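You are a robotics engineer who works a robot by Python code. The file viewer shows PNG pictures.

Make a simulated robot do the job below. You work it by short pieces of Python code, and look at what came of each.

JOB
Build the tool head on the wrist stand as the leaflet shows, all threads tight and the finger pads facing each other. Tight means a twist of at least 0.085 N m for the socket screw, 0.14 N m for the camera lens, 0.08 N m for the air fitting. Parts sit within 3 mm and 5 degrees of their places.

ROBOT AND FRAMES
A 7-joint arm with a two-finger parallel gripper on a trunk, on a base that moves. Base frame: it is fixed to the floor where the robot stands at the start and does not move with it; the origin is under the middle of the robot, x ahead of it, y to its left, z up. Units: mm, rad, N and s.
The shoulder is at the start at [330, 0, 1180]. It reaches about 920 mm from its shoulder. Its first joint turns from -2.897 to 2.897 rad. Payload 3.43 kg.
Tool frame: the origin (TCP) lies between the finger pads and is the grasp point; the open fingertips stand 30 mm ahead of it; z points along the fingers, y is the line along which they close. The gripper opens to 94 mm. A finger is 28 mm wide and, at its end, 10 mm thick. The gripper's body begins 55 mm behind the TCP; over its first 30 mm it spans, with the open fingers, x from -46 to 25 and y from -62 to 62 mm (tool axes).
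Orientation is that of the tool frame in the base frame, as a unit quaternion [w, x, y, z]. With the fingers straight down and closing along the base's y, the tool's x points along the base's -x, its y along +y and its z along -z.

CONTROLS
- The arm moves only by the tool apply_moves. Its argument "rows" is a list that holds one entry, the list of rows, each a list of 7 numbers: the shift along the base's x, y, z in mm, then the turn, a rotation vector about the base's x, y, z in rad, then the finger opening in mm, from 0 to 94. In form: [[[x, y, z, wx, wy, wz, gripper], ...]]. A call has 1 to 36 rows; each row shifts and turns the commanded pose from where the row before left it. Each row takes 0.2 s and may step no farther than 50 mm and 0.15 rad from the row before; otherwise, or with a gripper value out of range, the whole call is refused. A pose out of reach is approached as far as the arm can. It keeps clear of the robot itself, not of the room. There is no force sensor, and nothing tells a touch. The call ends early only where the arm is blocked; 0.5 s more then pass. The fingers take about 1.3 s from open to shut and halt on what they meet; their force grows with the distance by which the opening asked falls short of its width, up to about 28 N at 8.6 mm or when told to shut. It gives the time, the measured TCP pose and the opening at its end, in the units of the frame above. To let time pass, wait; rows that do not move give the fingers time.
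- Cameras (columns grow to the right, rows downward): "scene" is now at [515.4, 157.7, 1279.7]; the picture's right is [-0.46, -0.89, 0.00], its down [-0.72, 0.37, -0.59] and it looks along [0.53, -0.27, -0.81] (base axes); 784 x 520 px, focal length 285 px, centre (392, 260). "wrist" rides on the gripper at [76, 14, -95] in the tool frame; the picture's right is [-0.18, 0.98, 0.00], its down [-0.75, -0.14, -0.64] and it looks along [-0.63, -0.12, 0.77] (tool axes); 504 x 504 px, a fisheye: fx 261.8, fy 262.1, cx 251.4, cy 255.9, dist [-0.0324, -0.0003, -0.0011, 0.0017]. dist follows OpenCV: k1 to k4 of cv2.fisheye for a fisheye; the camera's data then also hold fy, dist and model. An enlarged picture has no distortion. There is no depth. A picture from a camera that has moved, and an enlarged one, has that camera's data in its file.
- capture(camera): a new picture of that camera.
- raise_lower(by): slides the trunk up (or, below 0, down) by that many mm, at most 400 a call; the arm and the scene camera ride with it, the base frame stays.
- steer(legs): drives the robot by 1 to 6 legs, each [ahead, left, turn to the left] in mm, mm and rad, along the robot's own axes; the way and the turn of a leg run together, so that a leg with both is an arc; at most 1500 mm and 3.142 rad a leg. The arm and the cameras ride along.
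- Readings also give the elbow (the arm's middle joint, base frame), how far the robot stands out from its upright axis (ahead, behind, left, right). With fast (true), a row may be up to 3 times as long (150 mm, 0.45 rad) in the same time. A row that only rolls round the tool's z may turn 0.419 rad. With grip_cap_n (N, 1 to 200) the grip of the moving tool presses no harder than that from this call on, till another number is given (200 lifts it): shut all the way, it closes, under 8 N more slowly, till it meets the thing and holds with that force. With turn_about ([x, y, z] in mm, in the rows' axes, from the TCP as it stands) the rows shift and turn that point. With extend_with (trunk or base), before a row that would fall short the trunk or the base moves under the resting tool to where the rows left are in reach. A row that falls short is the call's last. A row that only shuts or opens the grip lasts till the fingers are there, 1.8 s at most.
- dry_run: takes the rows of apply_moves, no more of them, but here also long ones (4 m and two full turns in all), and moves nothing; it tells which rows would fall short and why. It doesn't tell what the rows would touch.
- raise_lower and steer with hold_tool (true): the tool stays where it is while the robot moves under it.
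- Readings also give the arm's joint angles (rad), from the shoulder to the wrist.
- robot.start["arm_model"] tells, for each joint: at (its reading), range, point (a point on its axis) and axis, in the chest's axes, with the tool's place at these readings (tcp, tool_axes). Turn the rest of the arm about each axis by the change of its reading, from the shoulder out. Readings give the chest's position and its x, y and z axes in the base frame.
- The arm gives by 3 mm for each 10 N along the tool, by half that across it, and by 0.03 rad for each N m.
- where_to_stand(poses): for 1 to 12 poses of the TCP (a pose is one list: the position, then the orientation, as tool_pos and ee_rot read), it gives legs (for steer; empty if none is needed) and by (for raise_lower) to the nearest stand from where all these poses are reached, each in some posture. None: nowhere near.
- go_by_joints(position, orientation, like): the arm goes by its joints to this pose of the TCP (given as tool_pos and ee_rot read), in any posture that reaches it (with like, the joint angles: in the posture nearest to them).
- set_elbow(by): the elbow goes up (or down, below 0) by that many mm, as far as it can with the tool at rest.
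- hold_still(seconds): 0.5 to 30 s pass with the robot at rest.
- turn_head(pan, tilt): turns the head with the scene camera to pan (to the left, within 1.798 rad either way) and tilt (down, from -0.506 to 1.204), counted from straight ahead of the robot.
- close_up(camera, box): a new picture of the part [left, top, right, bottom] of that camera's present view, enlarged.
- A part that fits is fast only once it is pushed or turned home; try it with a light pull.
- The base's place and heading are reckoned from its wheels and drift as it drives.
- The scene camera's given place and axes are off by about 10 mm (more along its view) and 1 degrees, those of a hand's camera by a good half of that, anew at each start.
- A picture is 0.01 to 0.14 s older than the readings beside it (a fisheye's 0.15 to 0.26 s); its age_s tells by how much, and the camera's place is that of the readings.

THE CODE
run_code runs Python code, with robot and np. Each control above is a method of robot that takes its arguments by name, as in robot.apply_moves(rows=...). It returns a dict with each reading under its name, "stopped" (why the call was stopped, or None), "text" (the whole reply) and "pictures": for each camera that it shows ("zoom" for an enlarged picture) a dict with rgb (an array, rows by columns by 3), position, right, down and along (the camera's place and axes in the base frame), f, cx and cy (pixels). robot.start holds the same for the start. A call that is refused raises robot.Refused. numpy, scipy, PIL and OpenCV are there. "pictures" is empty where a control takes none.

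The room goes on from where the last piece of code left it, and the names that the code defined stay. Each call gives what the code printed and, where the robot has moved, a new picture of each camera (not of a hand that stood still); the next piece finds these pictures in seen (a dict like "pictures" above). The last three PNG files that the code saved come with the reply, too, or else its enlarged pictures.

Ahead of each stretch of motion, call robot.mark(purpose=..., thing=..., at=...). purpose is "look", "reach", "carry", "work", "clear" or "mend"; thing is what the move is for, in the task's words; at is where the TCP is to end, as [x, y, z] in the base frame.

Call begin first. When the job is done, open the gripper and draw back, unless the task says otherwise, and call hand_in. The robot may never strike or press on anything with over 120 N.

Request:
begin()

```text
The code runs in /workdir/runs/start0.
clock: 0.0
tool_pos: [582.2, 300.4, 1150.7]
ee_rot: [0.0, 0.001, 1.0, -0.001]
opening: 94.0
joint angles: [-1.758, 1.607, 1.1, 1.852, -1.751, -2.011, -0.14]
elbow: [292.9, 366.9, 1209.3]
trunk travel left (down, up): [-375.0, 235.0]
robot x, y, heading: [-1.1, 0.2, 0.007]
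stands out: [637.0, 450.0, 448.0, 290.0]
chest position: [330.6, -0.2, 1178.8]
chest axes: [[1.0, 0.0, -0.0001], [0.0, 1.0, -0.0001], [0.0001, 0.0001, 1.0]]
head pan, tilt: [-0.473, 0.937]
at 0 s; pictures: scene, wrist
```

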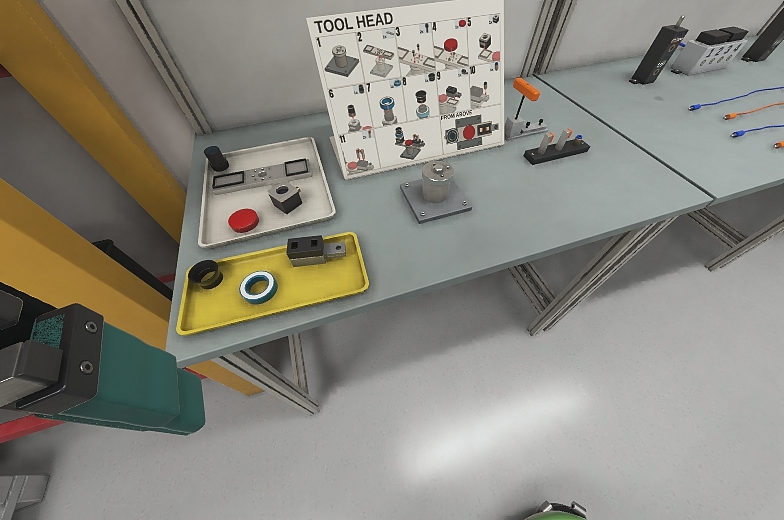

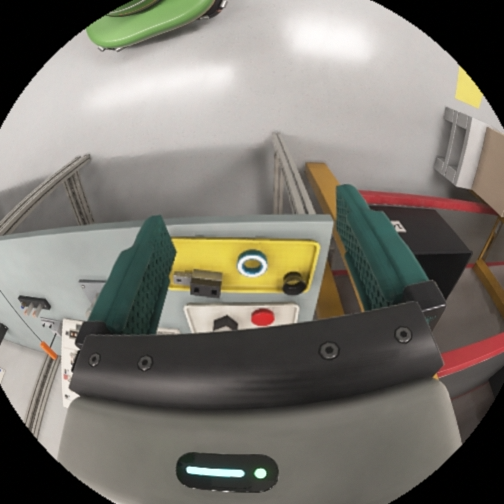

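```python
from PIL import Image
import cv2
print(robot.start.keys())
print(robot.start['text'])
print(robot.start['arm_model'])
for k,v in robot.start['pictures'].items():
    print(k,{a:b for a,b in v.items() if a!='rgb'})
r=robot.close_up(camera='scene',box=[300,0,520,185])
print(r['text']); print({a:b for a,b in r['pictures']['zoom'].items() if a!='rgb'}, r['pictures']['zoom']['rgb'].shape)
```

```text
dict_keys(['stopped', 'text', 'clock', 'tool_pos', 'ee_rot', 'opening', 'joint angles', 'elbow', 'trunk travel left (down, up)', 'robot x, y, heading', 'stands out', 'chest position', 'chest axes', 'head pan, tilt', 'pictures', 'arm_model'])
clock: 0.0
tool_pos: [582.2, 300.4, 1150.7]
ee_rot: [0.0, 0.001, 1.0, -0.001]
opening: 94.0
joint angles: [-1.758, 1.607, 1.1, 1.852, -1.751, -2.011, -0.14]
elbow: [292.9, 366.9, 1209.3]
trunk travel left (down, up): [-375.0, 235.0]
robot x, y, heading: [-1.1, 0.2, 0.007]
stands out: [637.0, 450.0, 448.0, 290.0]
chest position: [330.6, -0.2, 1178.8]
chest axes: [[1.0, 0.0, -0.0001], [0.0, 1.0, -0.0001], [0.0001, 0.0001, 1.0]]
head pan, tilt: [-0.473, 0.937]
{'at': [-1.7579, 1.60658, 1.09973, 1.8511, -1.74969, -2.00992, -0.1405], 'range': [[-2.86234, 2.86234], [-1.15192, 2.16421], [-2.56563, 2.56563], [0.03491, 2.56563], [-2.86234, 2.86234], [-2.00713, 2.00713], [-3.00197, 3.00197]], 'point': [[-0.2, -0.2, 100.3], [-0.1, -0.2, 0.3], [-20.8, 109.1, 4.3], [-36.1, 369.7, 30.6], [60.6, 393.2, 81.5], [251.8, 300.7, 176.8], [251.8, 300.6, 106.8]], 'axis': [[0.0001, 0.0001, -1.0], [0.9825, 0.186, 0.0001], [-0.1859, 0.9819, 0.036], [0.4401, 0.1159, -0.8904], [0.8956, -0.1278, 0.426], [-0.1417, -0.9899, 0.001], [0.0007, -0.0011, -1.0]], 'slides': [False, False, False, False, False, False, False], 'tcp': [251.9, 300.4, -28.2], 'tool_axes': [[-1.0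, 0.0018, -0.0007], [0.0018, 1.0, -0.0011], [0.0007, -0.0011, -1.0]]}
scene {'position': array([ 515.4,  157.7, 1279.7]), 'right': array([-4.56e-01, -8.90e-01,  2.00e-04]), 'down': array([-0.7176,  0.3676, -0.5915]), 'along': array([ 0.5264, -0.2699, -0.8063]), 'f': 284.7, 'cx': 392.0, 'cy': 260.0, 'age_s': 0.086}
wrist {'position': array([ 506.2,  316.2, 1245.8]), 'right': array([ 1.861e-01,  9.826e-01, -3.000e-04]), 'down': array([ 0.7539, -0.1426,  0.6414]), 'along': array([ 0.6301, -0.1195, -0.7672]), 'f': 261.8, 'cx': 251.4, 'cy': 255.9, 'fy': 262.1, 'dist': array([-0.0324, -0.0003, -0.0011,  0.0017]), 'model': 'fisheye', 'age_s': 0.243}
2.81 times; it has an f, cx and cy of its own
{'position': array([ 515.4,  157.7, 1279.7]), 'right': array([-4.56e-01, -8.90e-01,  2.00e-04]), 'down': array([-0.7176,  0.3676, -0.5915]), 'along': array([ 0.5264, -0.2699, -0.8063]), 'f': 800.2, 'cx': 341.4, 'cy': 730.8, 'age_s': 0.086} (520, 784, 3)
at 0 s; pictures: 002_zoom.png
```

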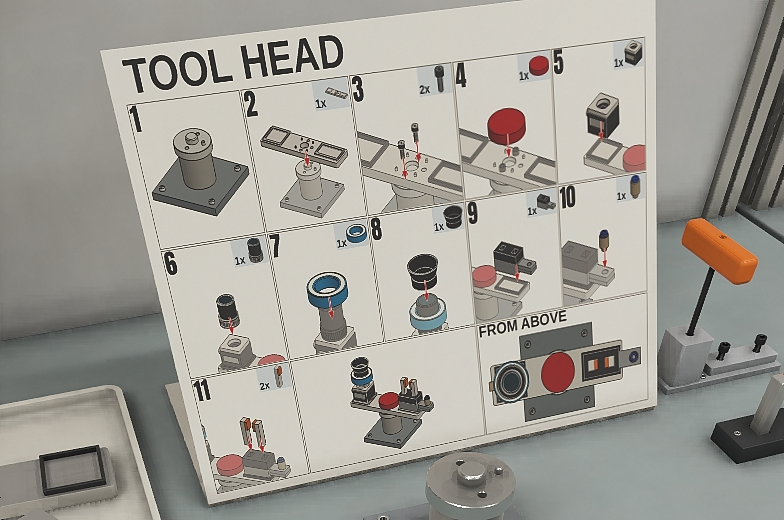

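```python
def zoom(box,name=None,cam='scene'):
    r=robot.close_up(camera=cam,box=box)
    p=r['pictures']['zoom']
    if name: Image.fromarray(p['rgb']).save(name)
    return p
z1=zoom([310,25,410,91],'a.png')
z2=zoom([400,10,510,83],'b.png')
z3=zoom([325,78,425,144],'c.png')
```

```text
at 0 s; pictures: a.png, b.png, c.png
```

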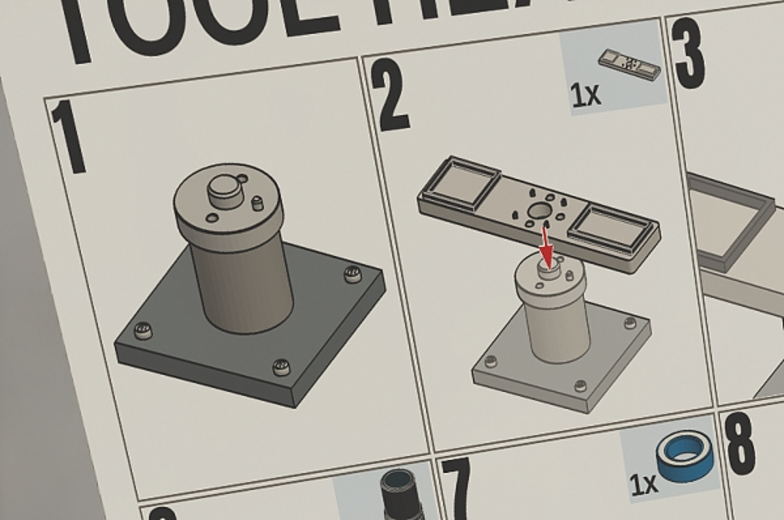

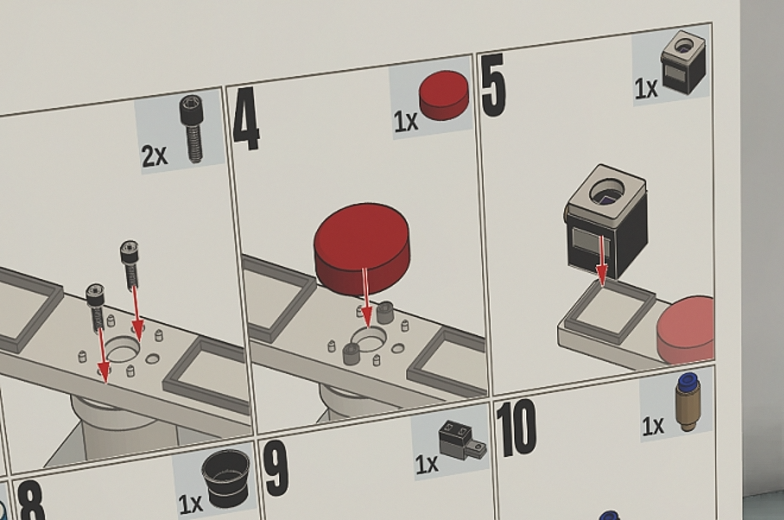

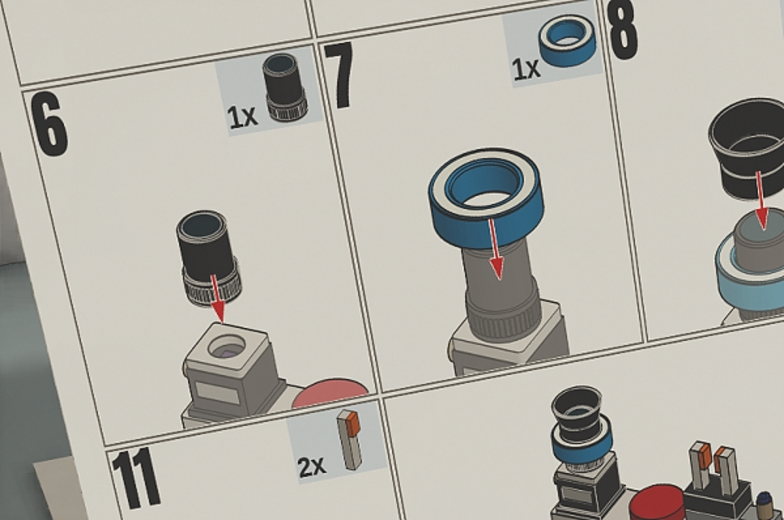

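```python
z1=zoom([405,60,510,130],'a.png')
z2=zoom([335,118,440,183],'b.png')
z3=zoom([425,105,510,162],'c.png')
```

```text
at 0 s; pictures: a.png, b.png, c.png
```

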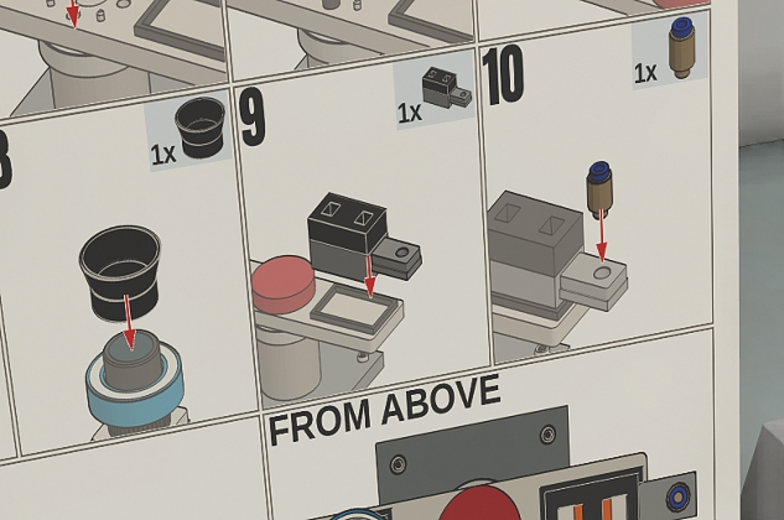

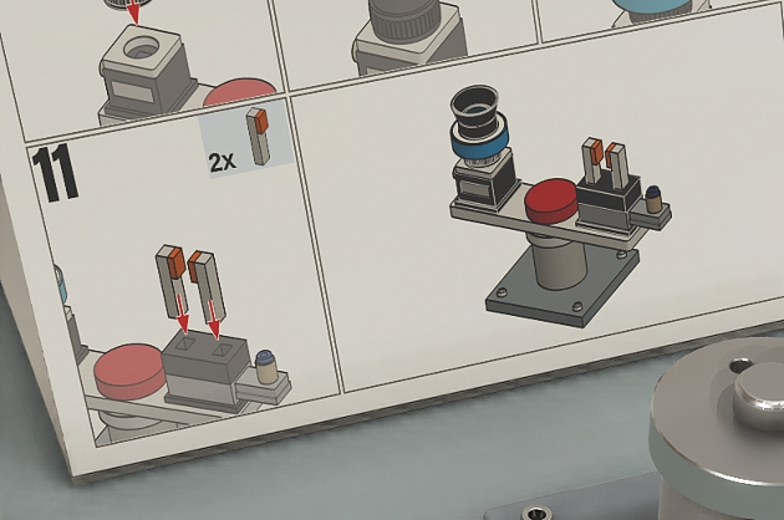

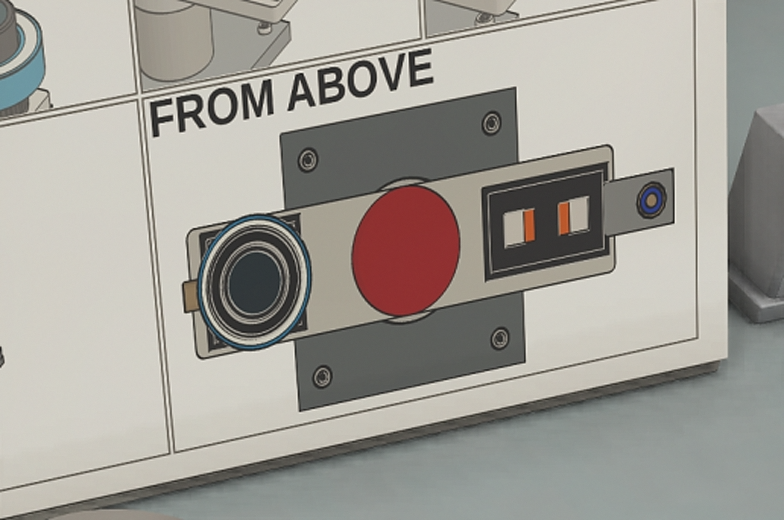

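```python
z1=zoom([190,130,350,250],'a.png')
z2=zoom([170,225,380,340],'b.png')
z3=zoom([490,65,610,175],'c.png')
```

```text
at 0 s; pictures: a.png, b.png, c.png
```

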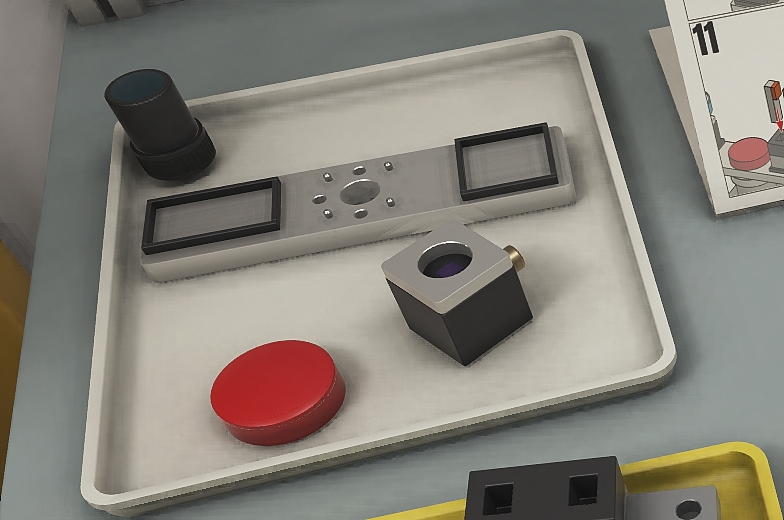

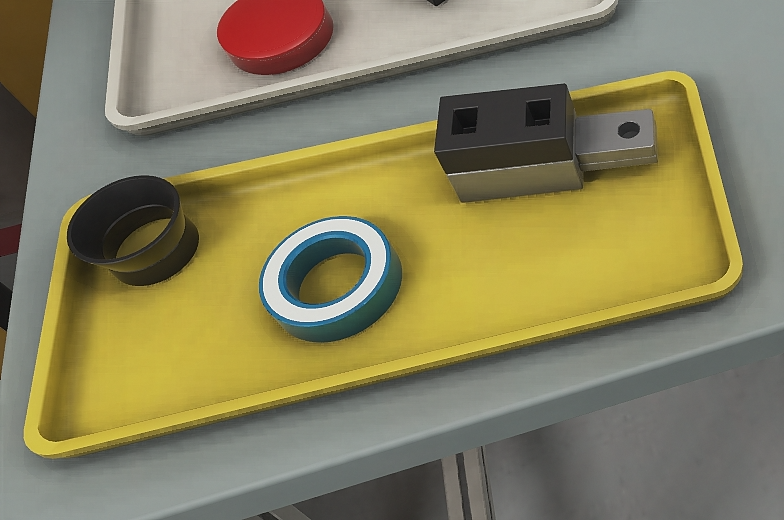

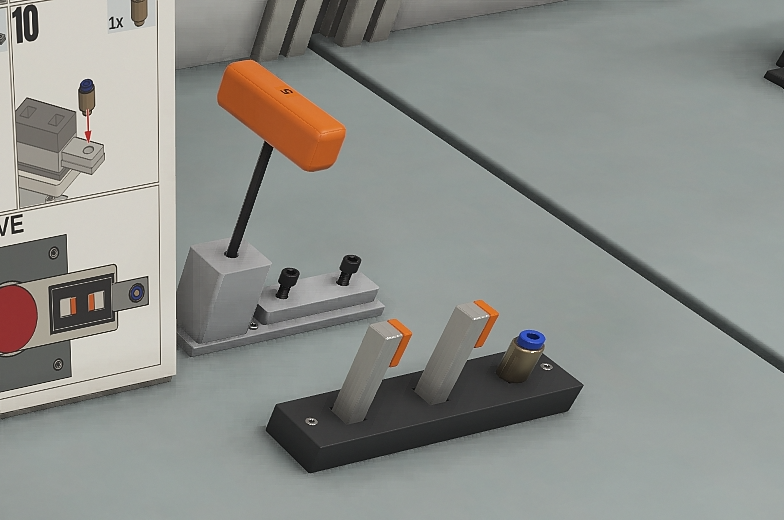

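```python
z1=zoom([385,150,495,230],'a.png')
z2=zoom([205,140,325,215],'b.png')
z3=zoom([500,105,600,172],'c.png')
```

```text
at 0 s; pictures: a.png, b.png, c.png
```

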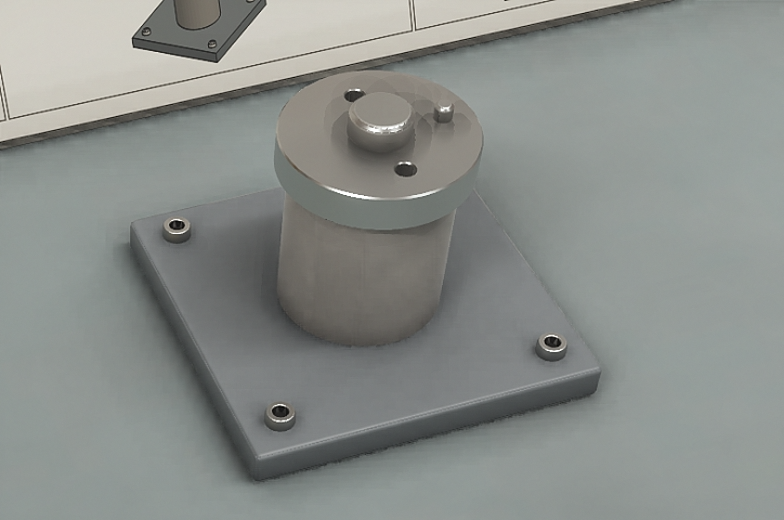

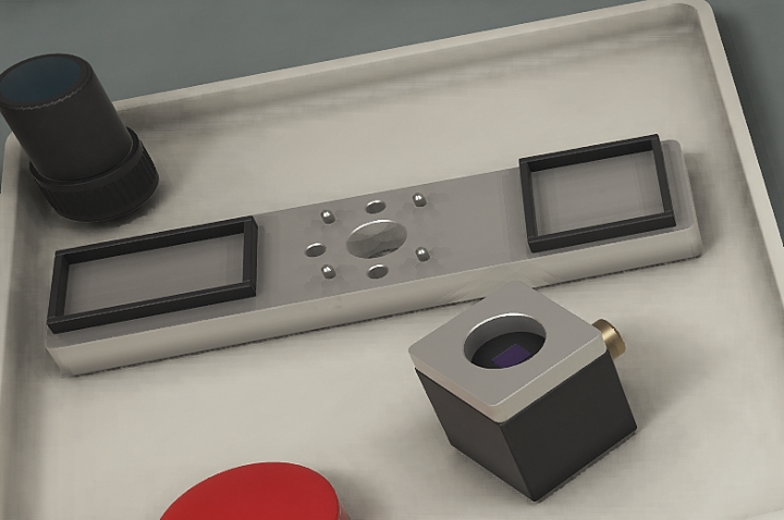

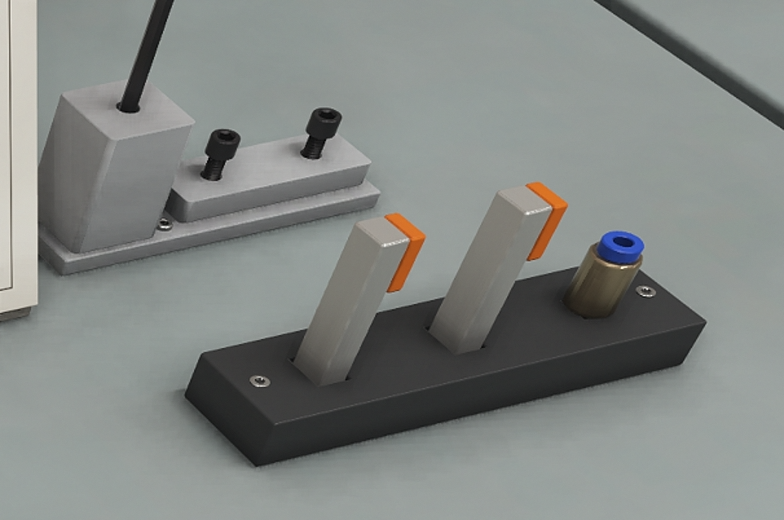

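```python
import pickle, os
from scipy.spatial.transform import Rotation as Rot
from scipy.optimize import least_squares
np.set_printoptions(precision=3,suppress=True,linewidth=160)
def meta(p): return {a:b for a,b in p.items() if a!='rgb'}
def ray(p,u,v):
    if p.get('model')=='fisheye':
        K=np.array([[p['f'],0,p['cx']],[0,p['fy'],p['cy']],[0,0,1.]])
        xd=(u-p['cx'])/p['f']; yd=(v-p['cy'])/p['fy']
        td=np.hypot(xd,yd); k=p['dist']; t=td
        for i in range(20):
            t=td/(1+k[0]*t**2+k[1]*t**4+k[2]*t**6+k[3]*t**8)
        s=np.sin(t)/max(td,1e-9)
        d=np.array([xd*s,yd*s,np.cos(t)])
    else:
        d=np.array([(u-p['cx'])/p['f'],(v-p['cy'])/p.get('fy',p['f']),1.])
    d=d[0]*p['right']+d[1]*p['down']+d[2]*p['along']
    return np.array(p['position'],float), d/np.linalg.norm(d)
def proj(p,X):
    X=np.atleast_2d(np.array(X,float))-p['position']
    x,y,z=X@p['right'],X@p['down'],X@p['along']
    if p.get('model')=='fisheye':
        r=np.hypot(x,y); t=np.arctan2(r,z); k=p['dist']
        td=t*(1+k[0]*t**2+k[1]*t**4+k[2]*t**6+k[3]*t**8)
        return np.squeeze(np.c_[p['cx']+p['f']*td*x/r,p['cy']+p['fy']*td*y/r])
    return np.squeeze(np.c_[p['cx']+p['f']*x/z,p['cy']+p.get('fy',p['f'])*y/z])
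def onz(p,u,v,z):
    o,d=ray(p,u,v); return o+d*(z-o[2])/d[2]
def tri(obs):
    A=np.zeros((3,3)); b=np.zeros(3)
    rs=[ray(*o) for o in obs]
    for o,d in rs:
        M=np.eye(3)-np.outer(d,d); A+=M; b+=M@o
    X=np.linalg.solve(A,b)
    return X,[float(np.linalg.norm(np.cross(X-o,d))) for o,d in rs]
w1=zoom([165,225,325,335],'a.png','wrist'); print(meta(w1),w1['rgb'].shape)
w2=zoom([0,270,110,380],'b.png','wrist'); print(meta(w2))
s0=robot.start['pictures']['scene']; w0=robot.start['pictures']['wrist']
print(tri([(s0,258,283),(w0,252,264)]))
print(tri([(s0,243,218),(w0,263,317)]))
print(tri([(s0,339,247),(w0,179,279)]))
```

```text
{'position': array([ 506.2,  316.2, 1245.8]), 'right': array([ 0.186,  0.983, -0.   ]), 'down': array([ 0.754, -0.143,  0.641]), 'along': array([ 0.63 , -0.119, -0.767]), 'f': 767.6, 'cx': 273.3, 'cy': 174.0, 'age_s': 0.243} (504, 504, 3)
{'position': array([ 506.2,  316.2, 1245.8]), 'right': array([ 0.186,  0.983, -0.   ]), 'down': array([ 0.754, -0.143,  0.641]), 'along': array([ 0.63 , -0.119, -0.767]), 'f': 414.5, 'cx': 755.7, 'cy': 53.0, 'age_s': 0.243}
(array([866.824, 249.733, 836.822]), [2.156870188617559, 2.1568701886177335])
(array([1047.518,  244.206,  839.705]), [0.47642851676465503, 0.4764285167640567])
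(array([857.173,  92.928, 863.22 ]), [1.8850869996722028, 1.8850869996724293])
at 0 s; pictures: a.png, b.png
```

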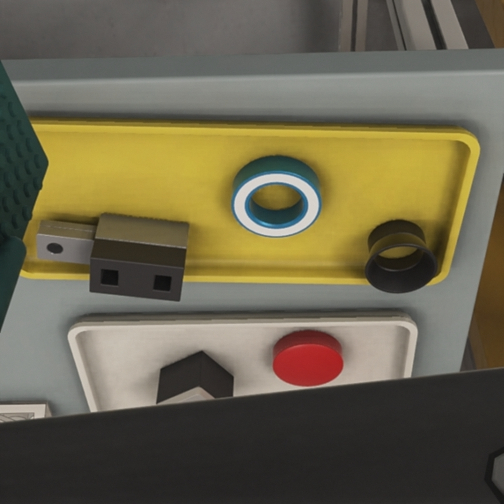

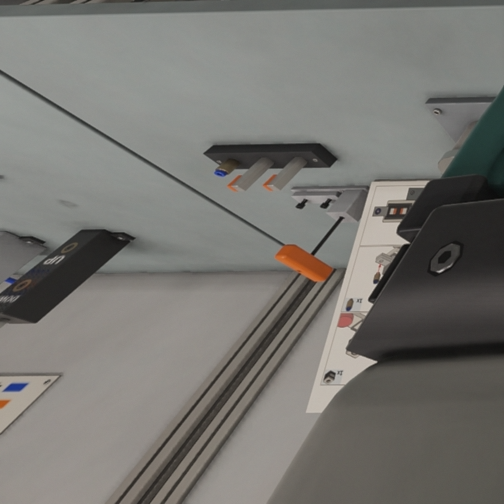

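```python
sA=zoom([190,130,350,250]); sB=zoom([170,225,380,340]); sC=zoom([490,65,610,175]); sD=zoom([385,150,495,230]); sE=zoom([205,140,325,215]); sF=zoom([500,105,600,172])
P={}
P['tabhole']=tri([(sB,629,129),(w1,54,248)])
P['ring']=tri([(sB,325,271),(w1,276,203)])
P['sq1']=tri([(sB,465,121),(w1,162,282)])
P['sq2']=tri([(sB,539,112),(w1,110,277)])
P['cap']=tri([(sA,273,383),(w1,307,365)])
P['cam_bottom']=tri([(sA,464,364),(w1,202,351)])
P['fit']=tri([(sF,623,243),(w2,221,174)])
P['scr1']=tri([(sF,224,137),(w2,325,207)])
P['scr2']=tri([(sF,325,116),(w2,299,208)])
P['holdercorner']=tri([(sF,255,465),(w2,323,145)])
P['standscrew']=tri([(sD,552,342),(w2,438,112)])
for k,v in P.items(): print(k,v[0],np.round(v[1],1))
for nm,(u,v) in dict(corner=(178,366),edge=(712,203),back=(197,135),back2=(537,73),leafL=(345,180),leafR=(506,145)).items():
    print(nm,onz(s0,u,v,820))
print('stand top',[onz(sD,380,112,z) for z in (880,900,920)])
print('stand base',[onz(sD,u,v,830) for u,v in ((131,220),(254,457),(601,370))])
```

```text
tabhole [853.502  95.161 869.354] [0.4 0.4]
ring [857.956 251.023 847.656] [1.2 1.2]
sq1 [882.934 165.908 884.897] [1. 1.]
sq2 [870.792 132.578 885.92 ] [0.6 0.6]
cap [1034.809  243.765  853.626] [2.7 2.7]
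cam_bottom [1014.881  158.104  843.718] [1.3 1.3]
fit [ 868.984 -521.134  909.608] [6.2 6.2]
scr1 [ 987.673 -478.566  897.132] [5.2 5.2]
scr2 [ 971.826 -502.969  905.425] [5.5 5.5]
holdercorner [ 881.882 -410.42   862.079] [3.7 3.7]
standscrew [ 839.79  -179.713  872.244] [3.6 3.6]
corner [784.94  397.674 820.   ]
edge [ 620.711 -740.674  820.   ]
back [1485.526  307.609  820.   ]
back2 [1357.905 -903.976  820.   ]
leafL [1092.301   -4.793  820.   ]
leafR [1028.889 -470.12   820.   ]
stand top [array([ 962.533, -190.188,  880.   ]), array([ 940.159, -172.781,  900.   ]), array([ 917.786, -155.373,  920.   ])]
stand base [array([1005.163, -114.846,  830.   ]), array([877.973, -93.828, 830.   ]), array([ 859.028, -222.904,  830.   ])]
at 0 s; pictures: 020_zoom.png, 021_zoom.png, 022_zoom.png
```

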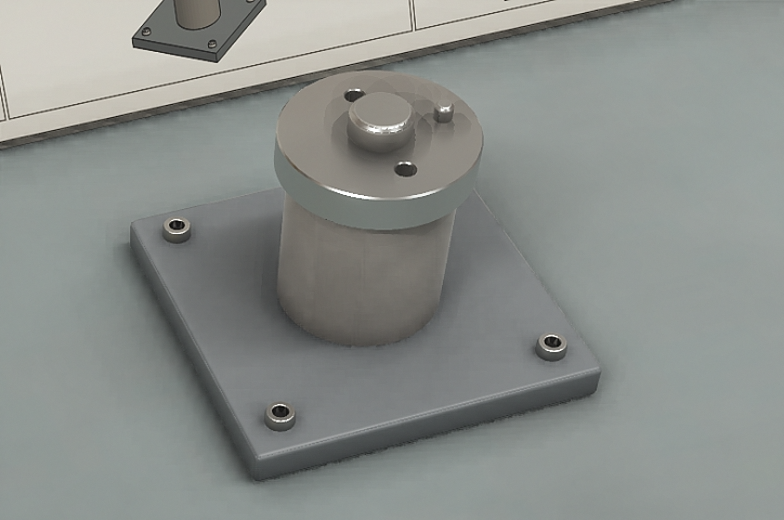

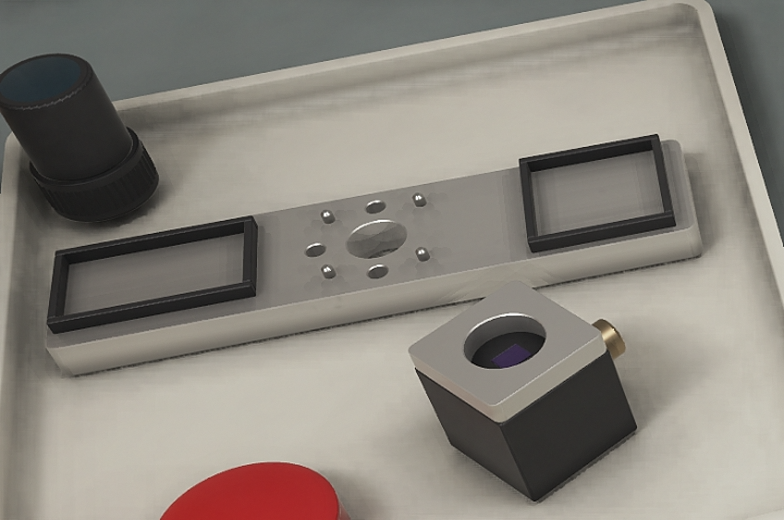

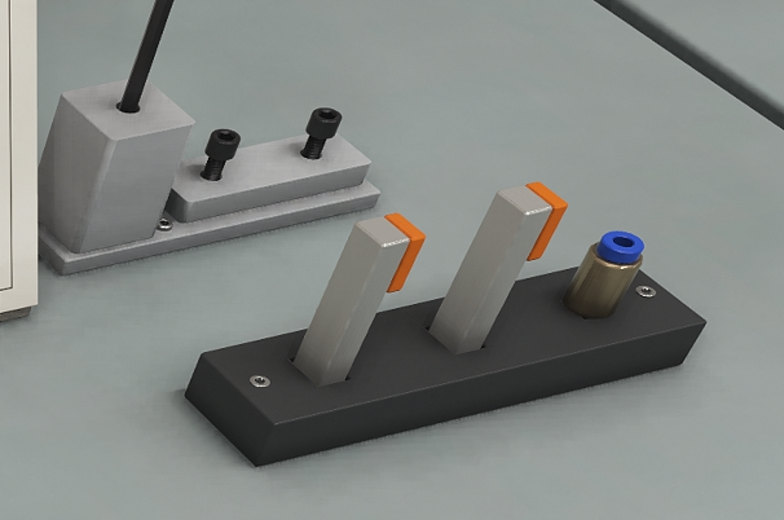

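```python
ZT=842
rough=dict(lens=onz(sA,140,88,ZT+55),plate=onz(sE,376,238,ZT+15),cap=onz(sA,273,383,ZT+18),cam=onz(sE,505,341,ZT+48),
 hood=onz(sB,124,220,ZT+35),ring=onz(sB,325,271,ZT+18),grip=onz(sB,503,121,ZT+45),stand=onz(sD,380,130,ZT+80),
 key=onz(sC,283,95,ZT+140),s1=onz(sF,224,137,ZT+35),s2=onz(sF,325,116,ZT+35),f1=onz(sF,385,230,ZT+65),f2=onz(sF,530,198,ZT+65),fit=onz(sF,623,243,ZT+45))
for k,v in rough.items(): print(k,v)
print('post',onz(s0,260,395,0),onz(s0,225,378,0),'leg',onz(s0,318,412,0),onz(s0,533,333,0))
print('edge',onz(s0,178,366,ZT),onz(s0,712,203,ZT))
print('leaf bottom',onz(s0,345,180,ZT),onz(s0,506,145,ZT))
# leaflet top-left for a few depths
for z in (1050,1100,1150): print(onz(s0,307,18,z))
am=robot.start['arm_model']
def FK(q,chest=np.zeros(3),CR=np.eye(3),all=False):
    T=np.eye(4); pts=[]
    for i in range(7):
        a=np.array(am['axis'][i]); a=a/np.linalg.norm(a); p=np.array(am['point'][i])
        pts.append(T[:3,:3]@p+T[:3,3])
        R=Rot.from_rotvec(a*(q[i]-am['at'][i])).as_matrix()
        M=np.eye(4); M[:3,:3]=R; M[:3,3]=p-R@p
        T=T@M
    p=T[:3,:3]@np.array(am['tcp'])+T[:3,3]; R=T[:3,:3]@np.array(am['tool_axes']).T
    if all: return CR@p+chest,CR@R,[CR@x+chest for x in pts]
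    return CR@p+chest,CR@R
def Rdown(yaw): return Rot.from_euler('z',yaw).as_matrix()@np.diag([-1.,1,-1])
def quat(R):
    q=Rot.from_matrix(R).as_quat(); return [float(q[3]),float(q[0]),float(q[1]),float(q[2])]
def q2R(q): return Rot.from_quat([q[1],q[2],q[3],q[0]]).as_matrix()
poses=[list(map(float,rough[k]+[0,0,dz]))+quat(Rdown(-0.14)) for k,dz in (('lens',0),('lens',90),('plate',20),('hood',10),('stand',20),('stand',200),('key',0),('key',130),('s2',20),('fit',20))]
r=robot.where_to_stand(poses=poses); print(r['text'])
```

```text
lens [1237.421  258.06   897.   ]
plate [1154.988  173.791  857.   ]
cap [1022.982  241.451  860.   ]
cam [1033.741  147.398  890.   ]
hood [902.673 320.31  877.   ]
ring [846.764 247.986 860.   ]
grip [871.435 149.552 887.   ]
stand [ 907.799 -148.674  922.   ]
key [1020.414 -459.259  982.   ]
s1 [1021.24  -517.754  877.   ]
s2 [1015.807 -559.671  877.   ]
f1 [ 918.884 -472.656  907.   ]
f2 [ 911.776 -526.949  907.   ]
fit [ 899.713 -569.31   887.   ]
post [983.48  531.005   0.   ] [1119.555  649.972    0.   ] leg [813.958 337.531   0.   ] [ 671.126 -665.834    0.   ]
edge [772.041 386.19  842.   ] [ 615.671 -697.68   842.   ]
leaf bottom [1064.692    2.984  842.   ] [1004.314 -440.074  842.   ]
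[1478.251  -81.892 1050.   ]
[1268.662  -29.739 1100.   ]
[1059.073   22.414 1150.   ]
legs: [[375.0, -75.0, 0.0]]
by: 0.0
at 0 s; pictures: scene, wrist
```

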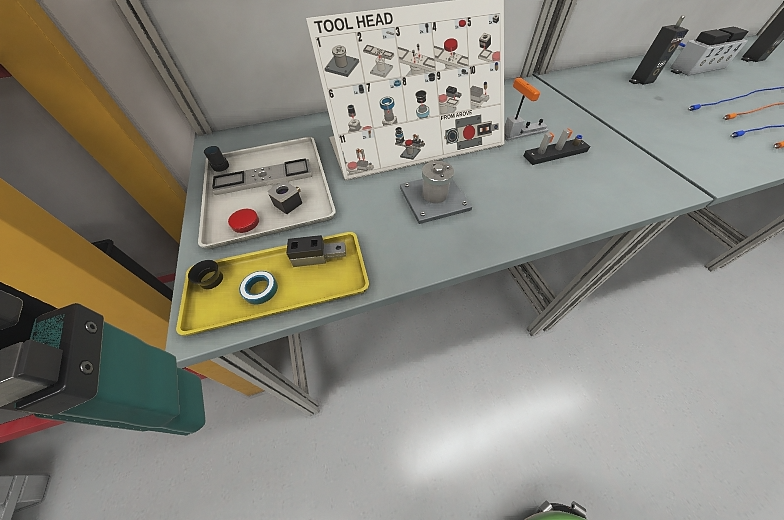

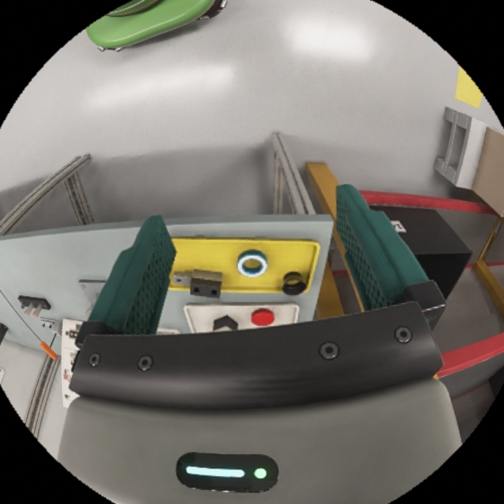

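```python
def zat(cam,u,v,name=None,s=6.0):
    if cam=='scene': w,h=784/s/2,520/s/2
    else: w=h=504/s/2
    return zoom([float(u-w),float(v-h),float(u+w),float(v+h)],name,cam)
S0={}
for k,(u,v) in dict(lens=(225,165),plateR=(285,185),cap=(250,210),hoodring=(230,282),grip=(315,252),stand=(437,190),key=(535,110),hold=(555,145),leafT=(340,45),leafTR=(490,45)).items():
    S0[k]=zat('scene',u,v)
Image.fromarray(S0['hoodring']['rgb']).save('a.png');Image.fromarray(S0['grip']['rgb']).save('b.png');Image.fromarray(S0['key']['rgb']).save('c.png')
print(meta(S0['lens']))
print(repr(robot.start['tool_pos']),repr(robot.start['ee_rot']),[float(x) for x in w0['position']],[float(x) for x in w0['right']])
import time
```

```text
{'position': array([ 515.4,  157.7, 1279.7]), 'right': array([-0.456, -0.89 ,  0.   ]), 'down': array([-0.718,  0.368, -0.592]), 'along': array([ 0.526, -0.27 , -0.806]), 'f': 1708.9, 'cx': 1394.5, 'cy': 830.3, 'age_s': 0.086}
[582.2, 300.4, 1150.7] [0.0, 0.001, 1.0, -0.001] [506.2, 316.2, 1245.8] [0.1861, 0.9826, -0.0003]
at 0 s; pictures: a.png, b.png, c.png
```

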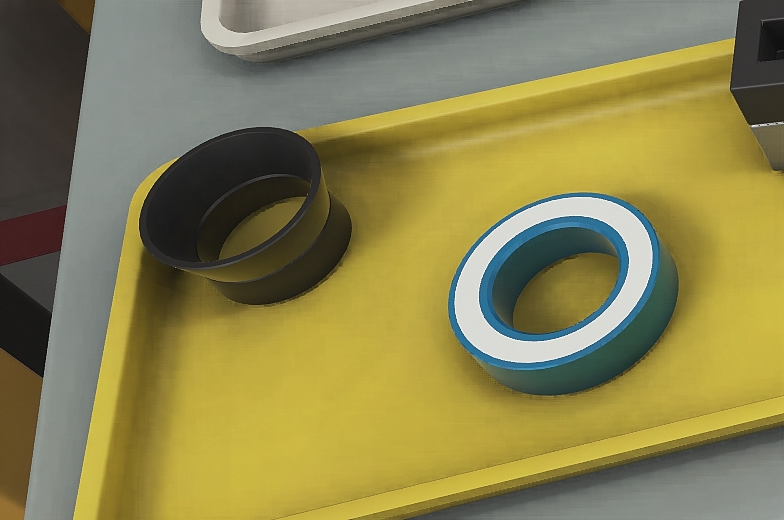

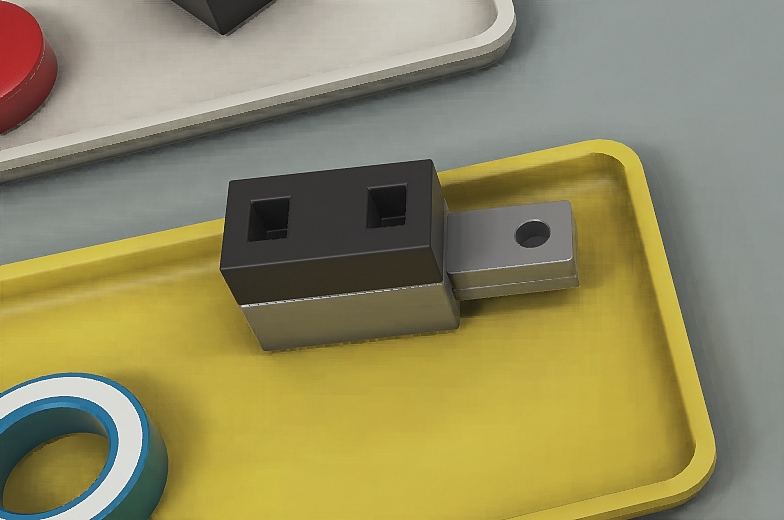

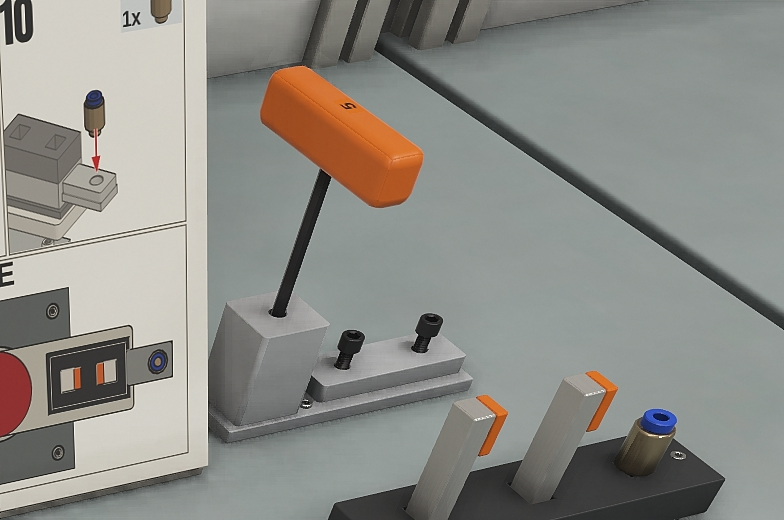

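```python
robot.mark(purpose='reach',thing='adapter plate (drive up to the bench)',at=[902,280,1151])
r=robot.steer(legs=[[320,-20,0]])
print(r['text']); last=r
```

```text
clock: 3.0
tool_pos: [909.8, 283.2, 1151.1]
ee_rot: [0.0, 0.001, 1.0, -0.001]
opening: 94.0
joint angles: [-1.758, 1.606, 1.1, 1.852, -1.749, -2.011, -0.141]
elbow: [624.0, 349.8, 1208.2]
trunk travel left (down, up): [-375.0, 235.0]
robot x, y, heading: [324.3, -15.3, -0.001]
stands out: [637.0, 450.0, 448.0, 294.0]
chest position: [657.0, -18.1, 1180.0]
chest axes: [[1.0, -0.0003, 0.0001], [0.0003, 1.0, -0.0002], [-0.0001, 0.0002, 1.0]]
head pan, tilt: [-0.473, 0.937]
at 3 s; pictures: scene, wrist
```

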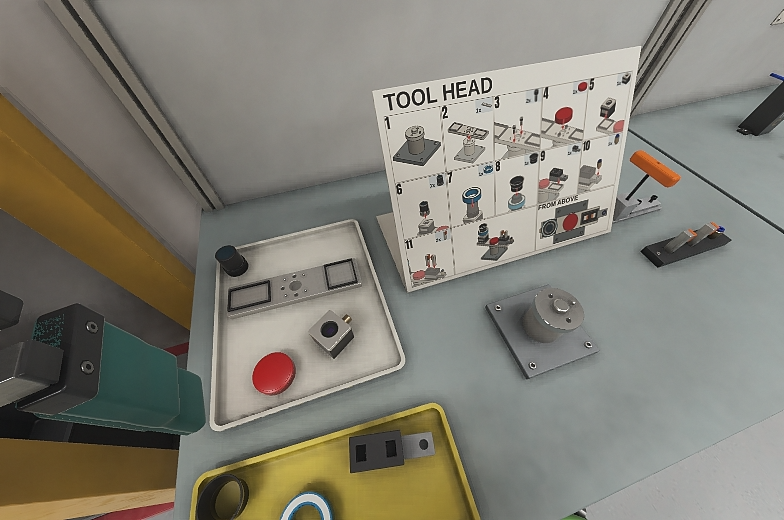

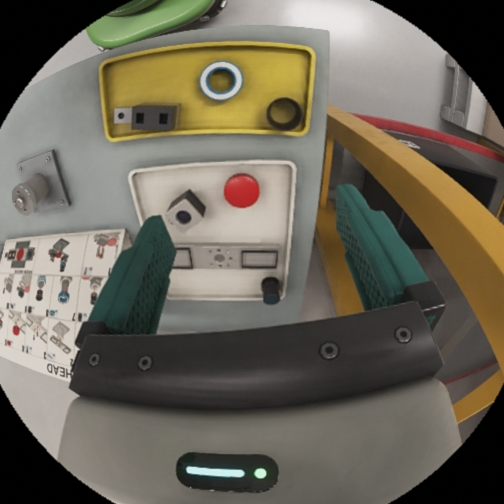

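```python
s1=seen['scene']; w1full=seen['wrist']; print(meta(s1)); print(meta(w1full))
S1={}
for k,(u,v) in dict(lens=(240,270),plate=(294,287),cam=(325,335),cap=(273,372),hoodring=(262,476),grip=(392,450),stand=(545,328),key=(655,185),hold=(690,240),leafT=(400,110),leafTR=(620,70),leafB=(420,270)).items():
    S1[k]=zat('scene',u,v)
W1={}
for k,(u,v) in dict(plate=(222,258),lens=(262,275),cam=(195,210),cap=(240,192),ring=(222,80),hood=(283,112),grip=(145,118),stand=(42,185)).items():
    W1[k]=zat('wrist',u,v)
def save(*ps):
    for n,p in zip('abc',ps):
        Image.fromarray(p['rgb'] if isinstance(p,dict) else p).save(n+'.png')
save(S1['plate'],S1['stand'],W1['plate'])
```

```text
{'position': array([ 842.9,  139.8, 1279.8]), 'right': array([-0.456, -0.89 ,  0.   ]), 'down': array([-0.717,  0.368, -0.592]), 'along': array([ 0.526, -0.27 , -0.806]), 'f': 284.7, 'cx': 392.0, 'cy': 260.0, 'age_s': 0.102}
{'position': array([ 833.7,  298. , 1247.2]), 'right': array([0.186, 0.983, 0.   ]), 'down': array([ 0.753, -0.142,  0.643]), 'along': array([ 0.631, -0.12 , -0.766]), 'f': 261.8, 'cx': 251.4, 'cy': 255.9, 'fy': 262.1, 'dist': array([-0.032, -0.   , -0.001,  0.002]), 'model': 'fisheye', 'age_s': 0.226}
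at 3 s; pictures: a.png, b.png, c.png
```

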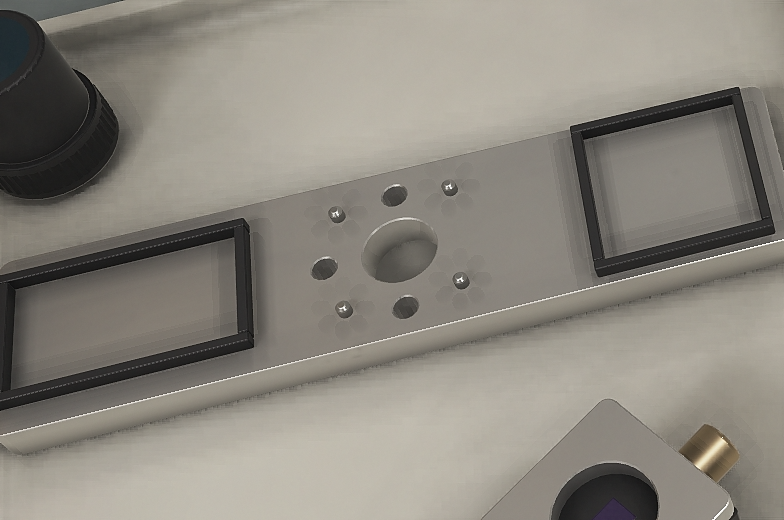

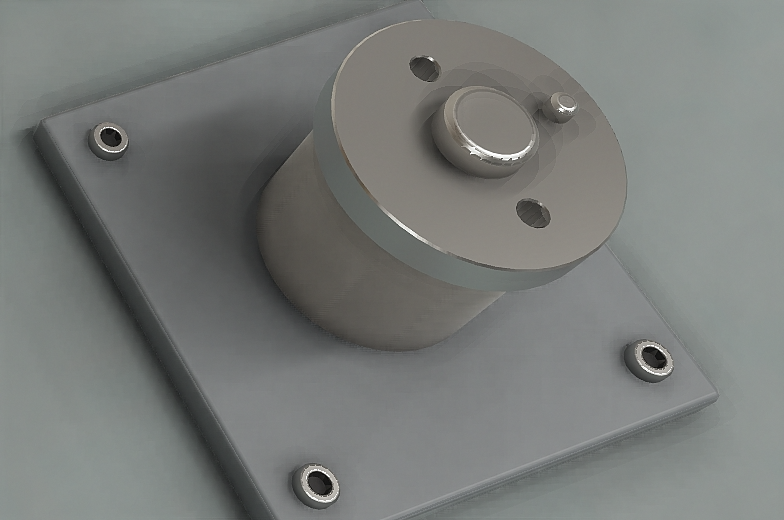

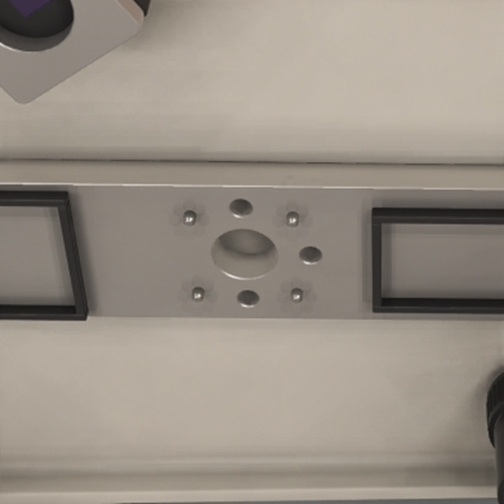

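```python
save(S1['grip'],W1['grip'],W1['stand']); print(meta(W1['stand']))
```

```text
{'position': array([ 833.7,  298. , 1247.2]), 'right': array([0.186, 0.983, 0.   ]), 'down': array([ 0.753, -0.142,  0.643]), 'along': array([ 0.631, -0.12 , -0.766]), 'f': 502.9, 'cx': 886.9, 'cy': 483.8, 'age_s': 0.226}
at 3 s; pictures: a.png, b.png, c.png
```

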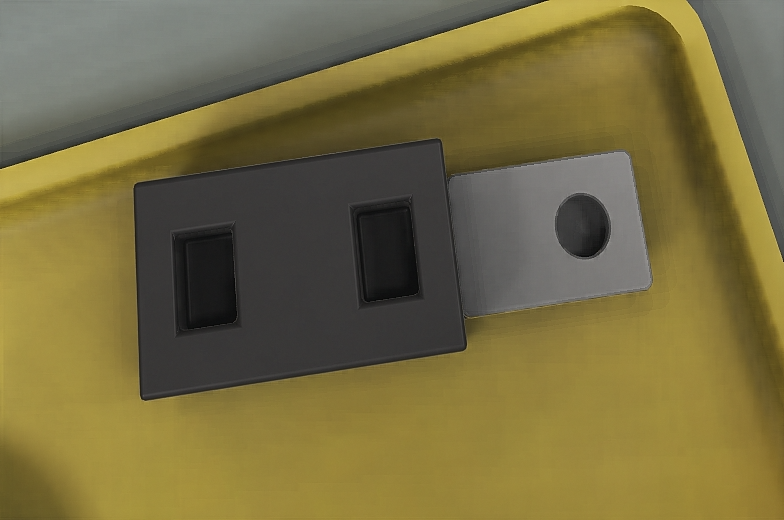

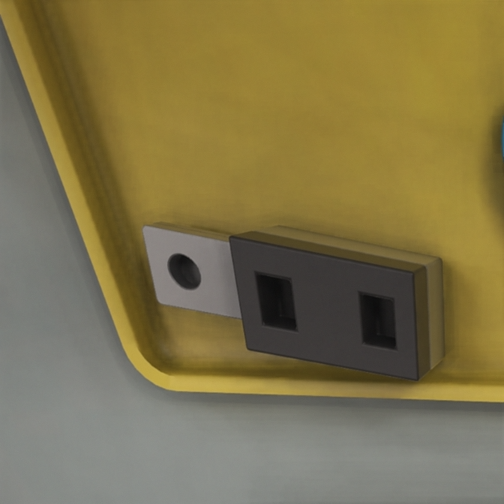

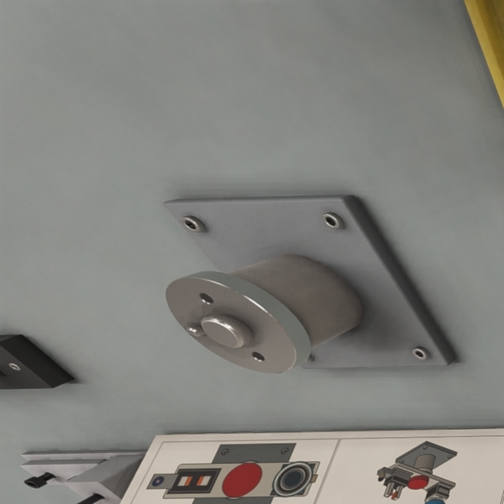

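```python
save(S1['cam'],W1['cam'],S1['lens'])
```

```text
at 3 s; pictures: a.png, b.png, c.png
```

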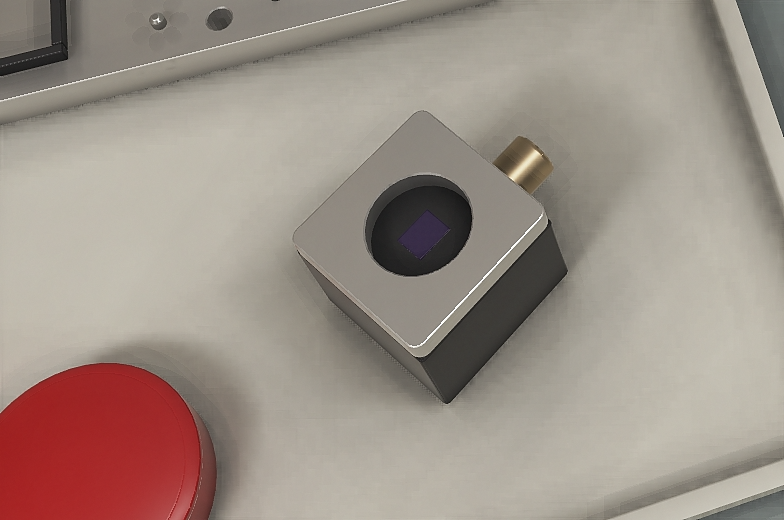

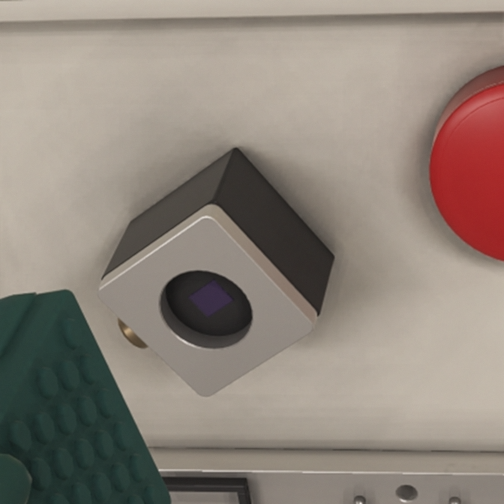

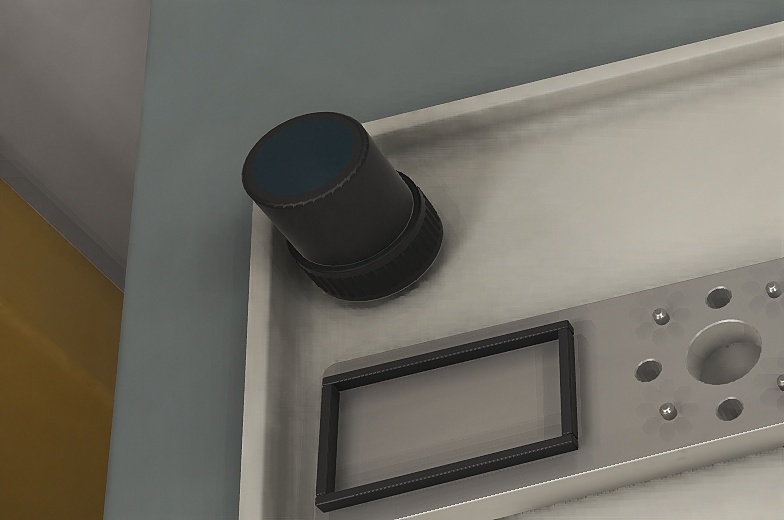

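```python
save(S1['key'],S1['hold'],S1['hoodring'])
```

```text
at 3 s; pictures: a.png, b.png, c.png
```

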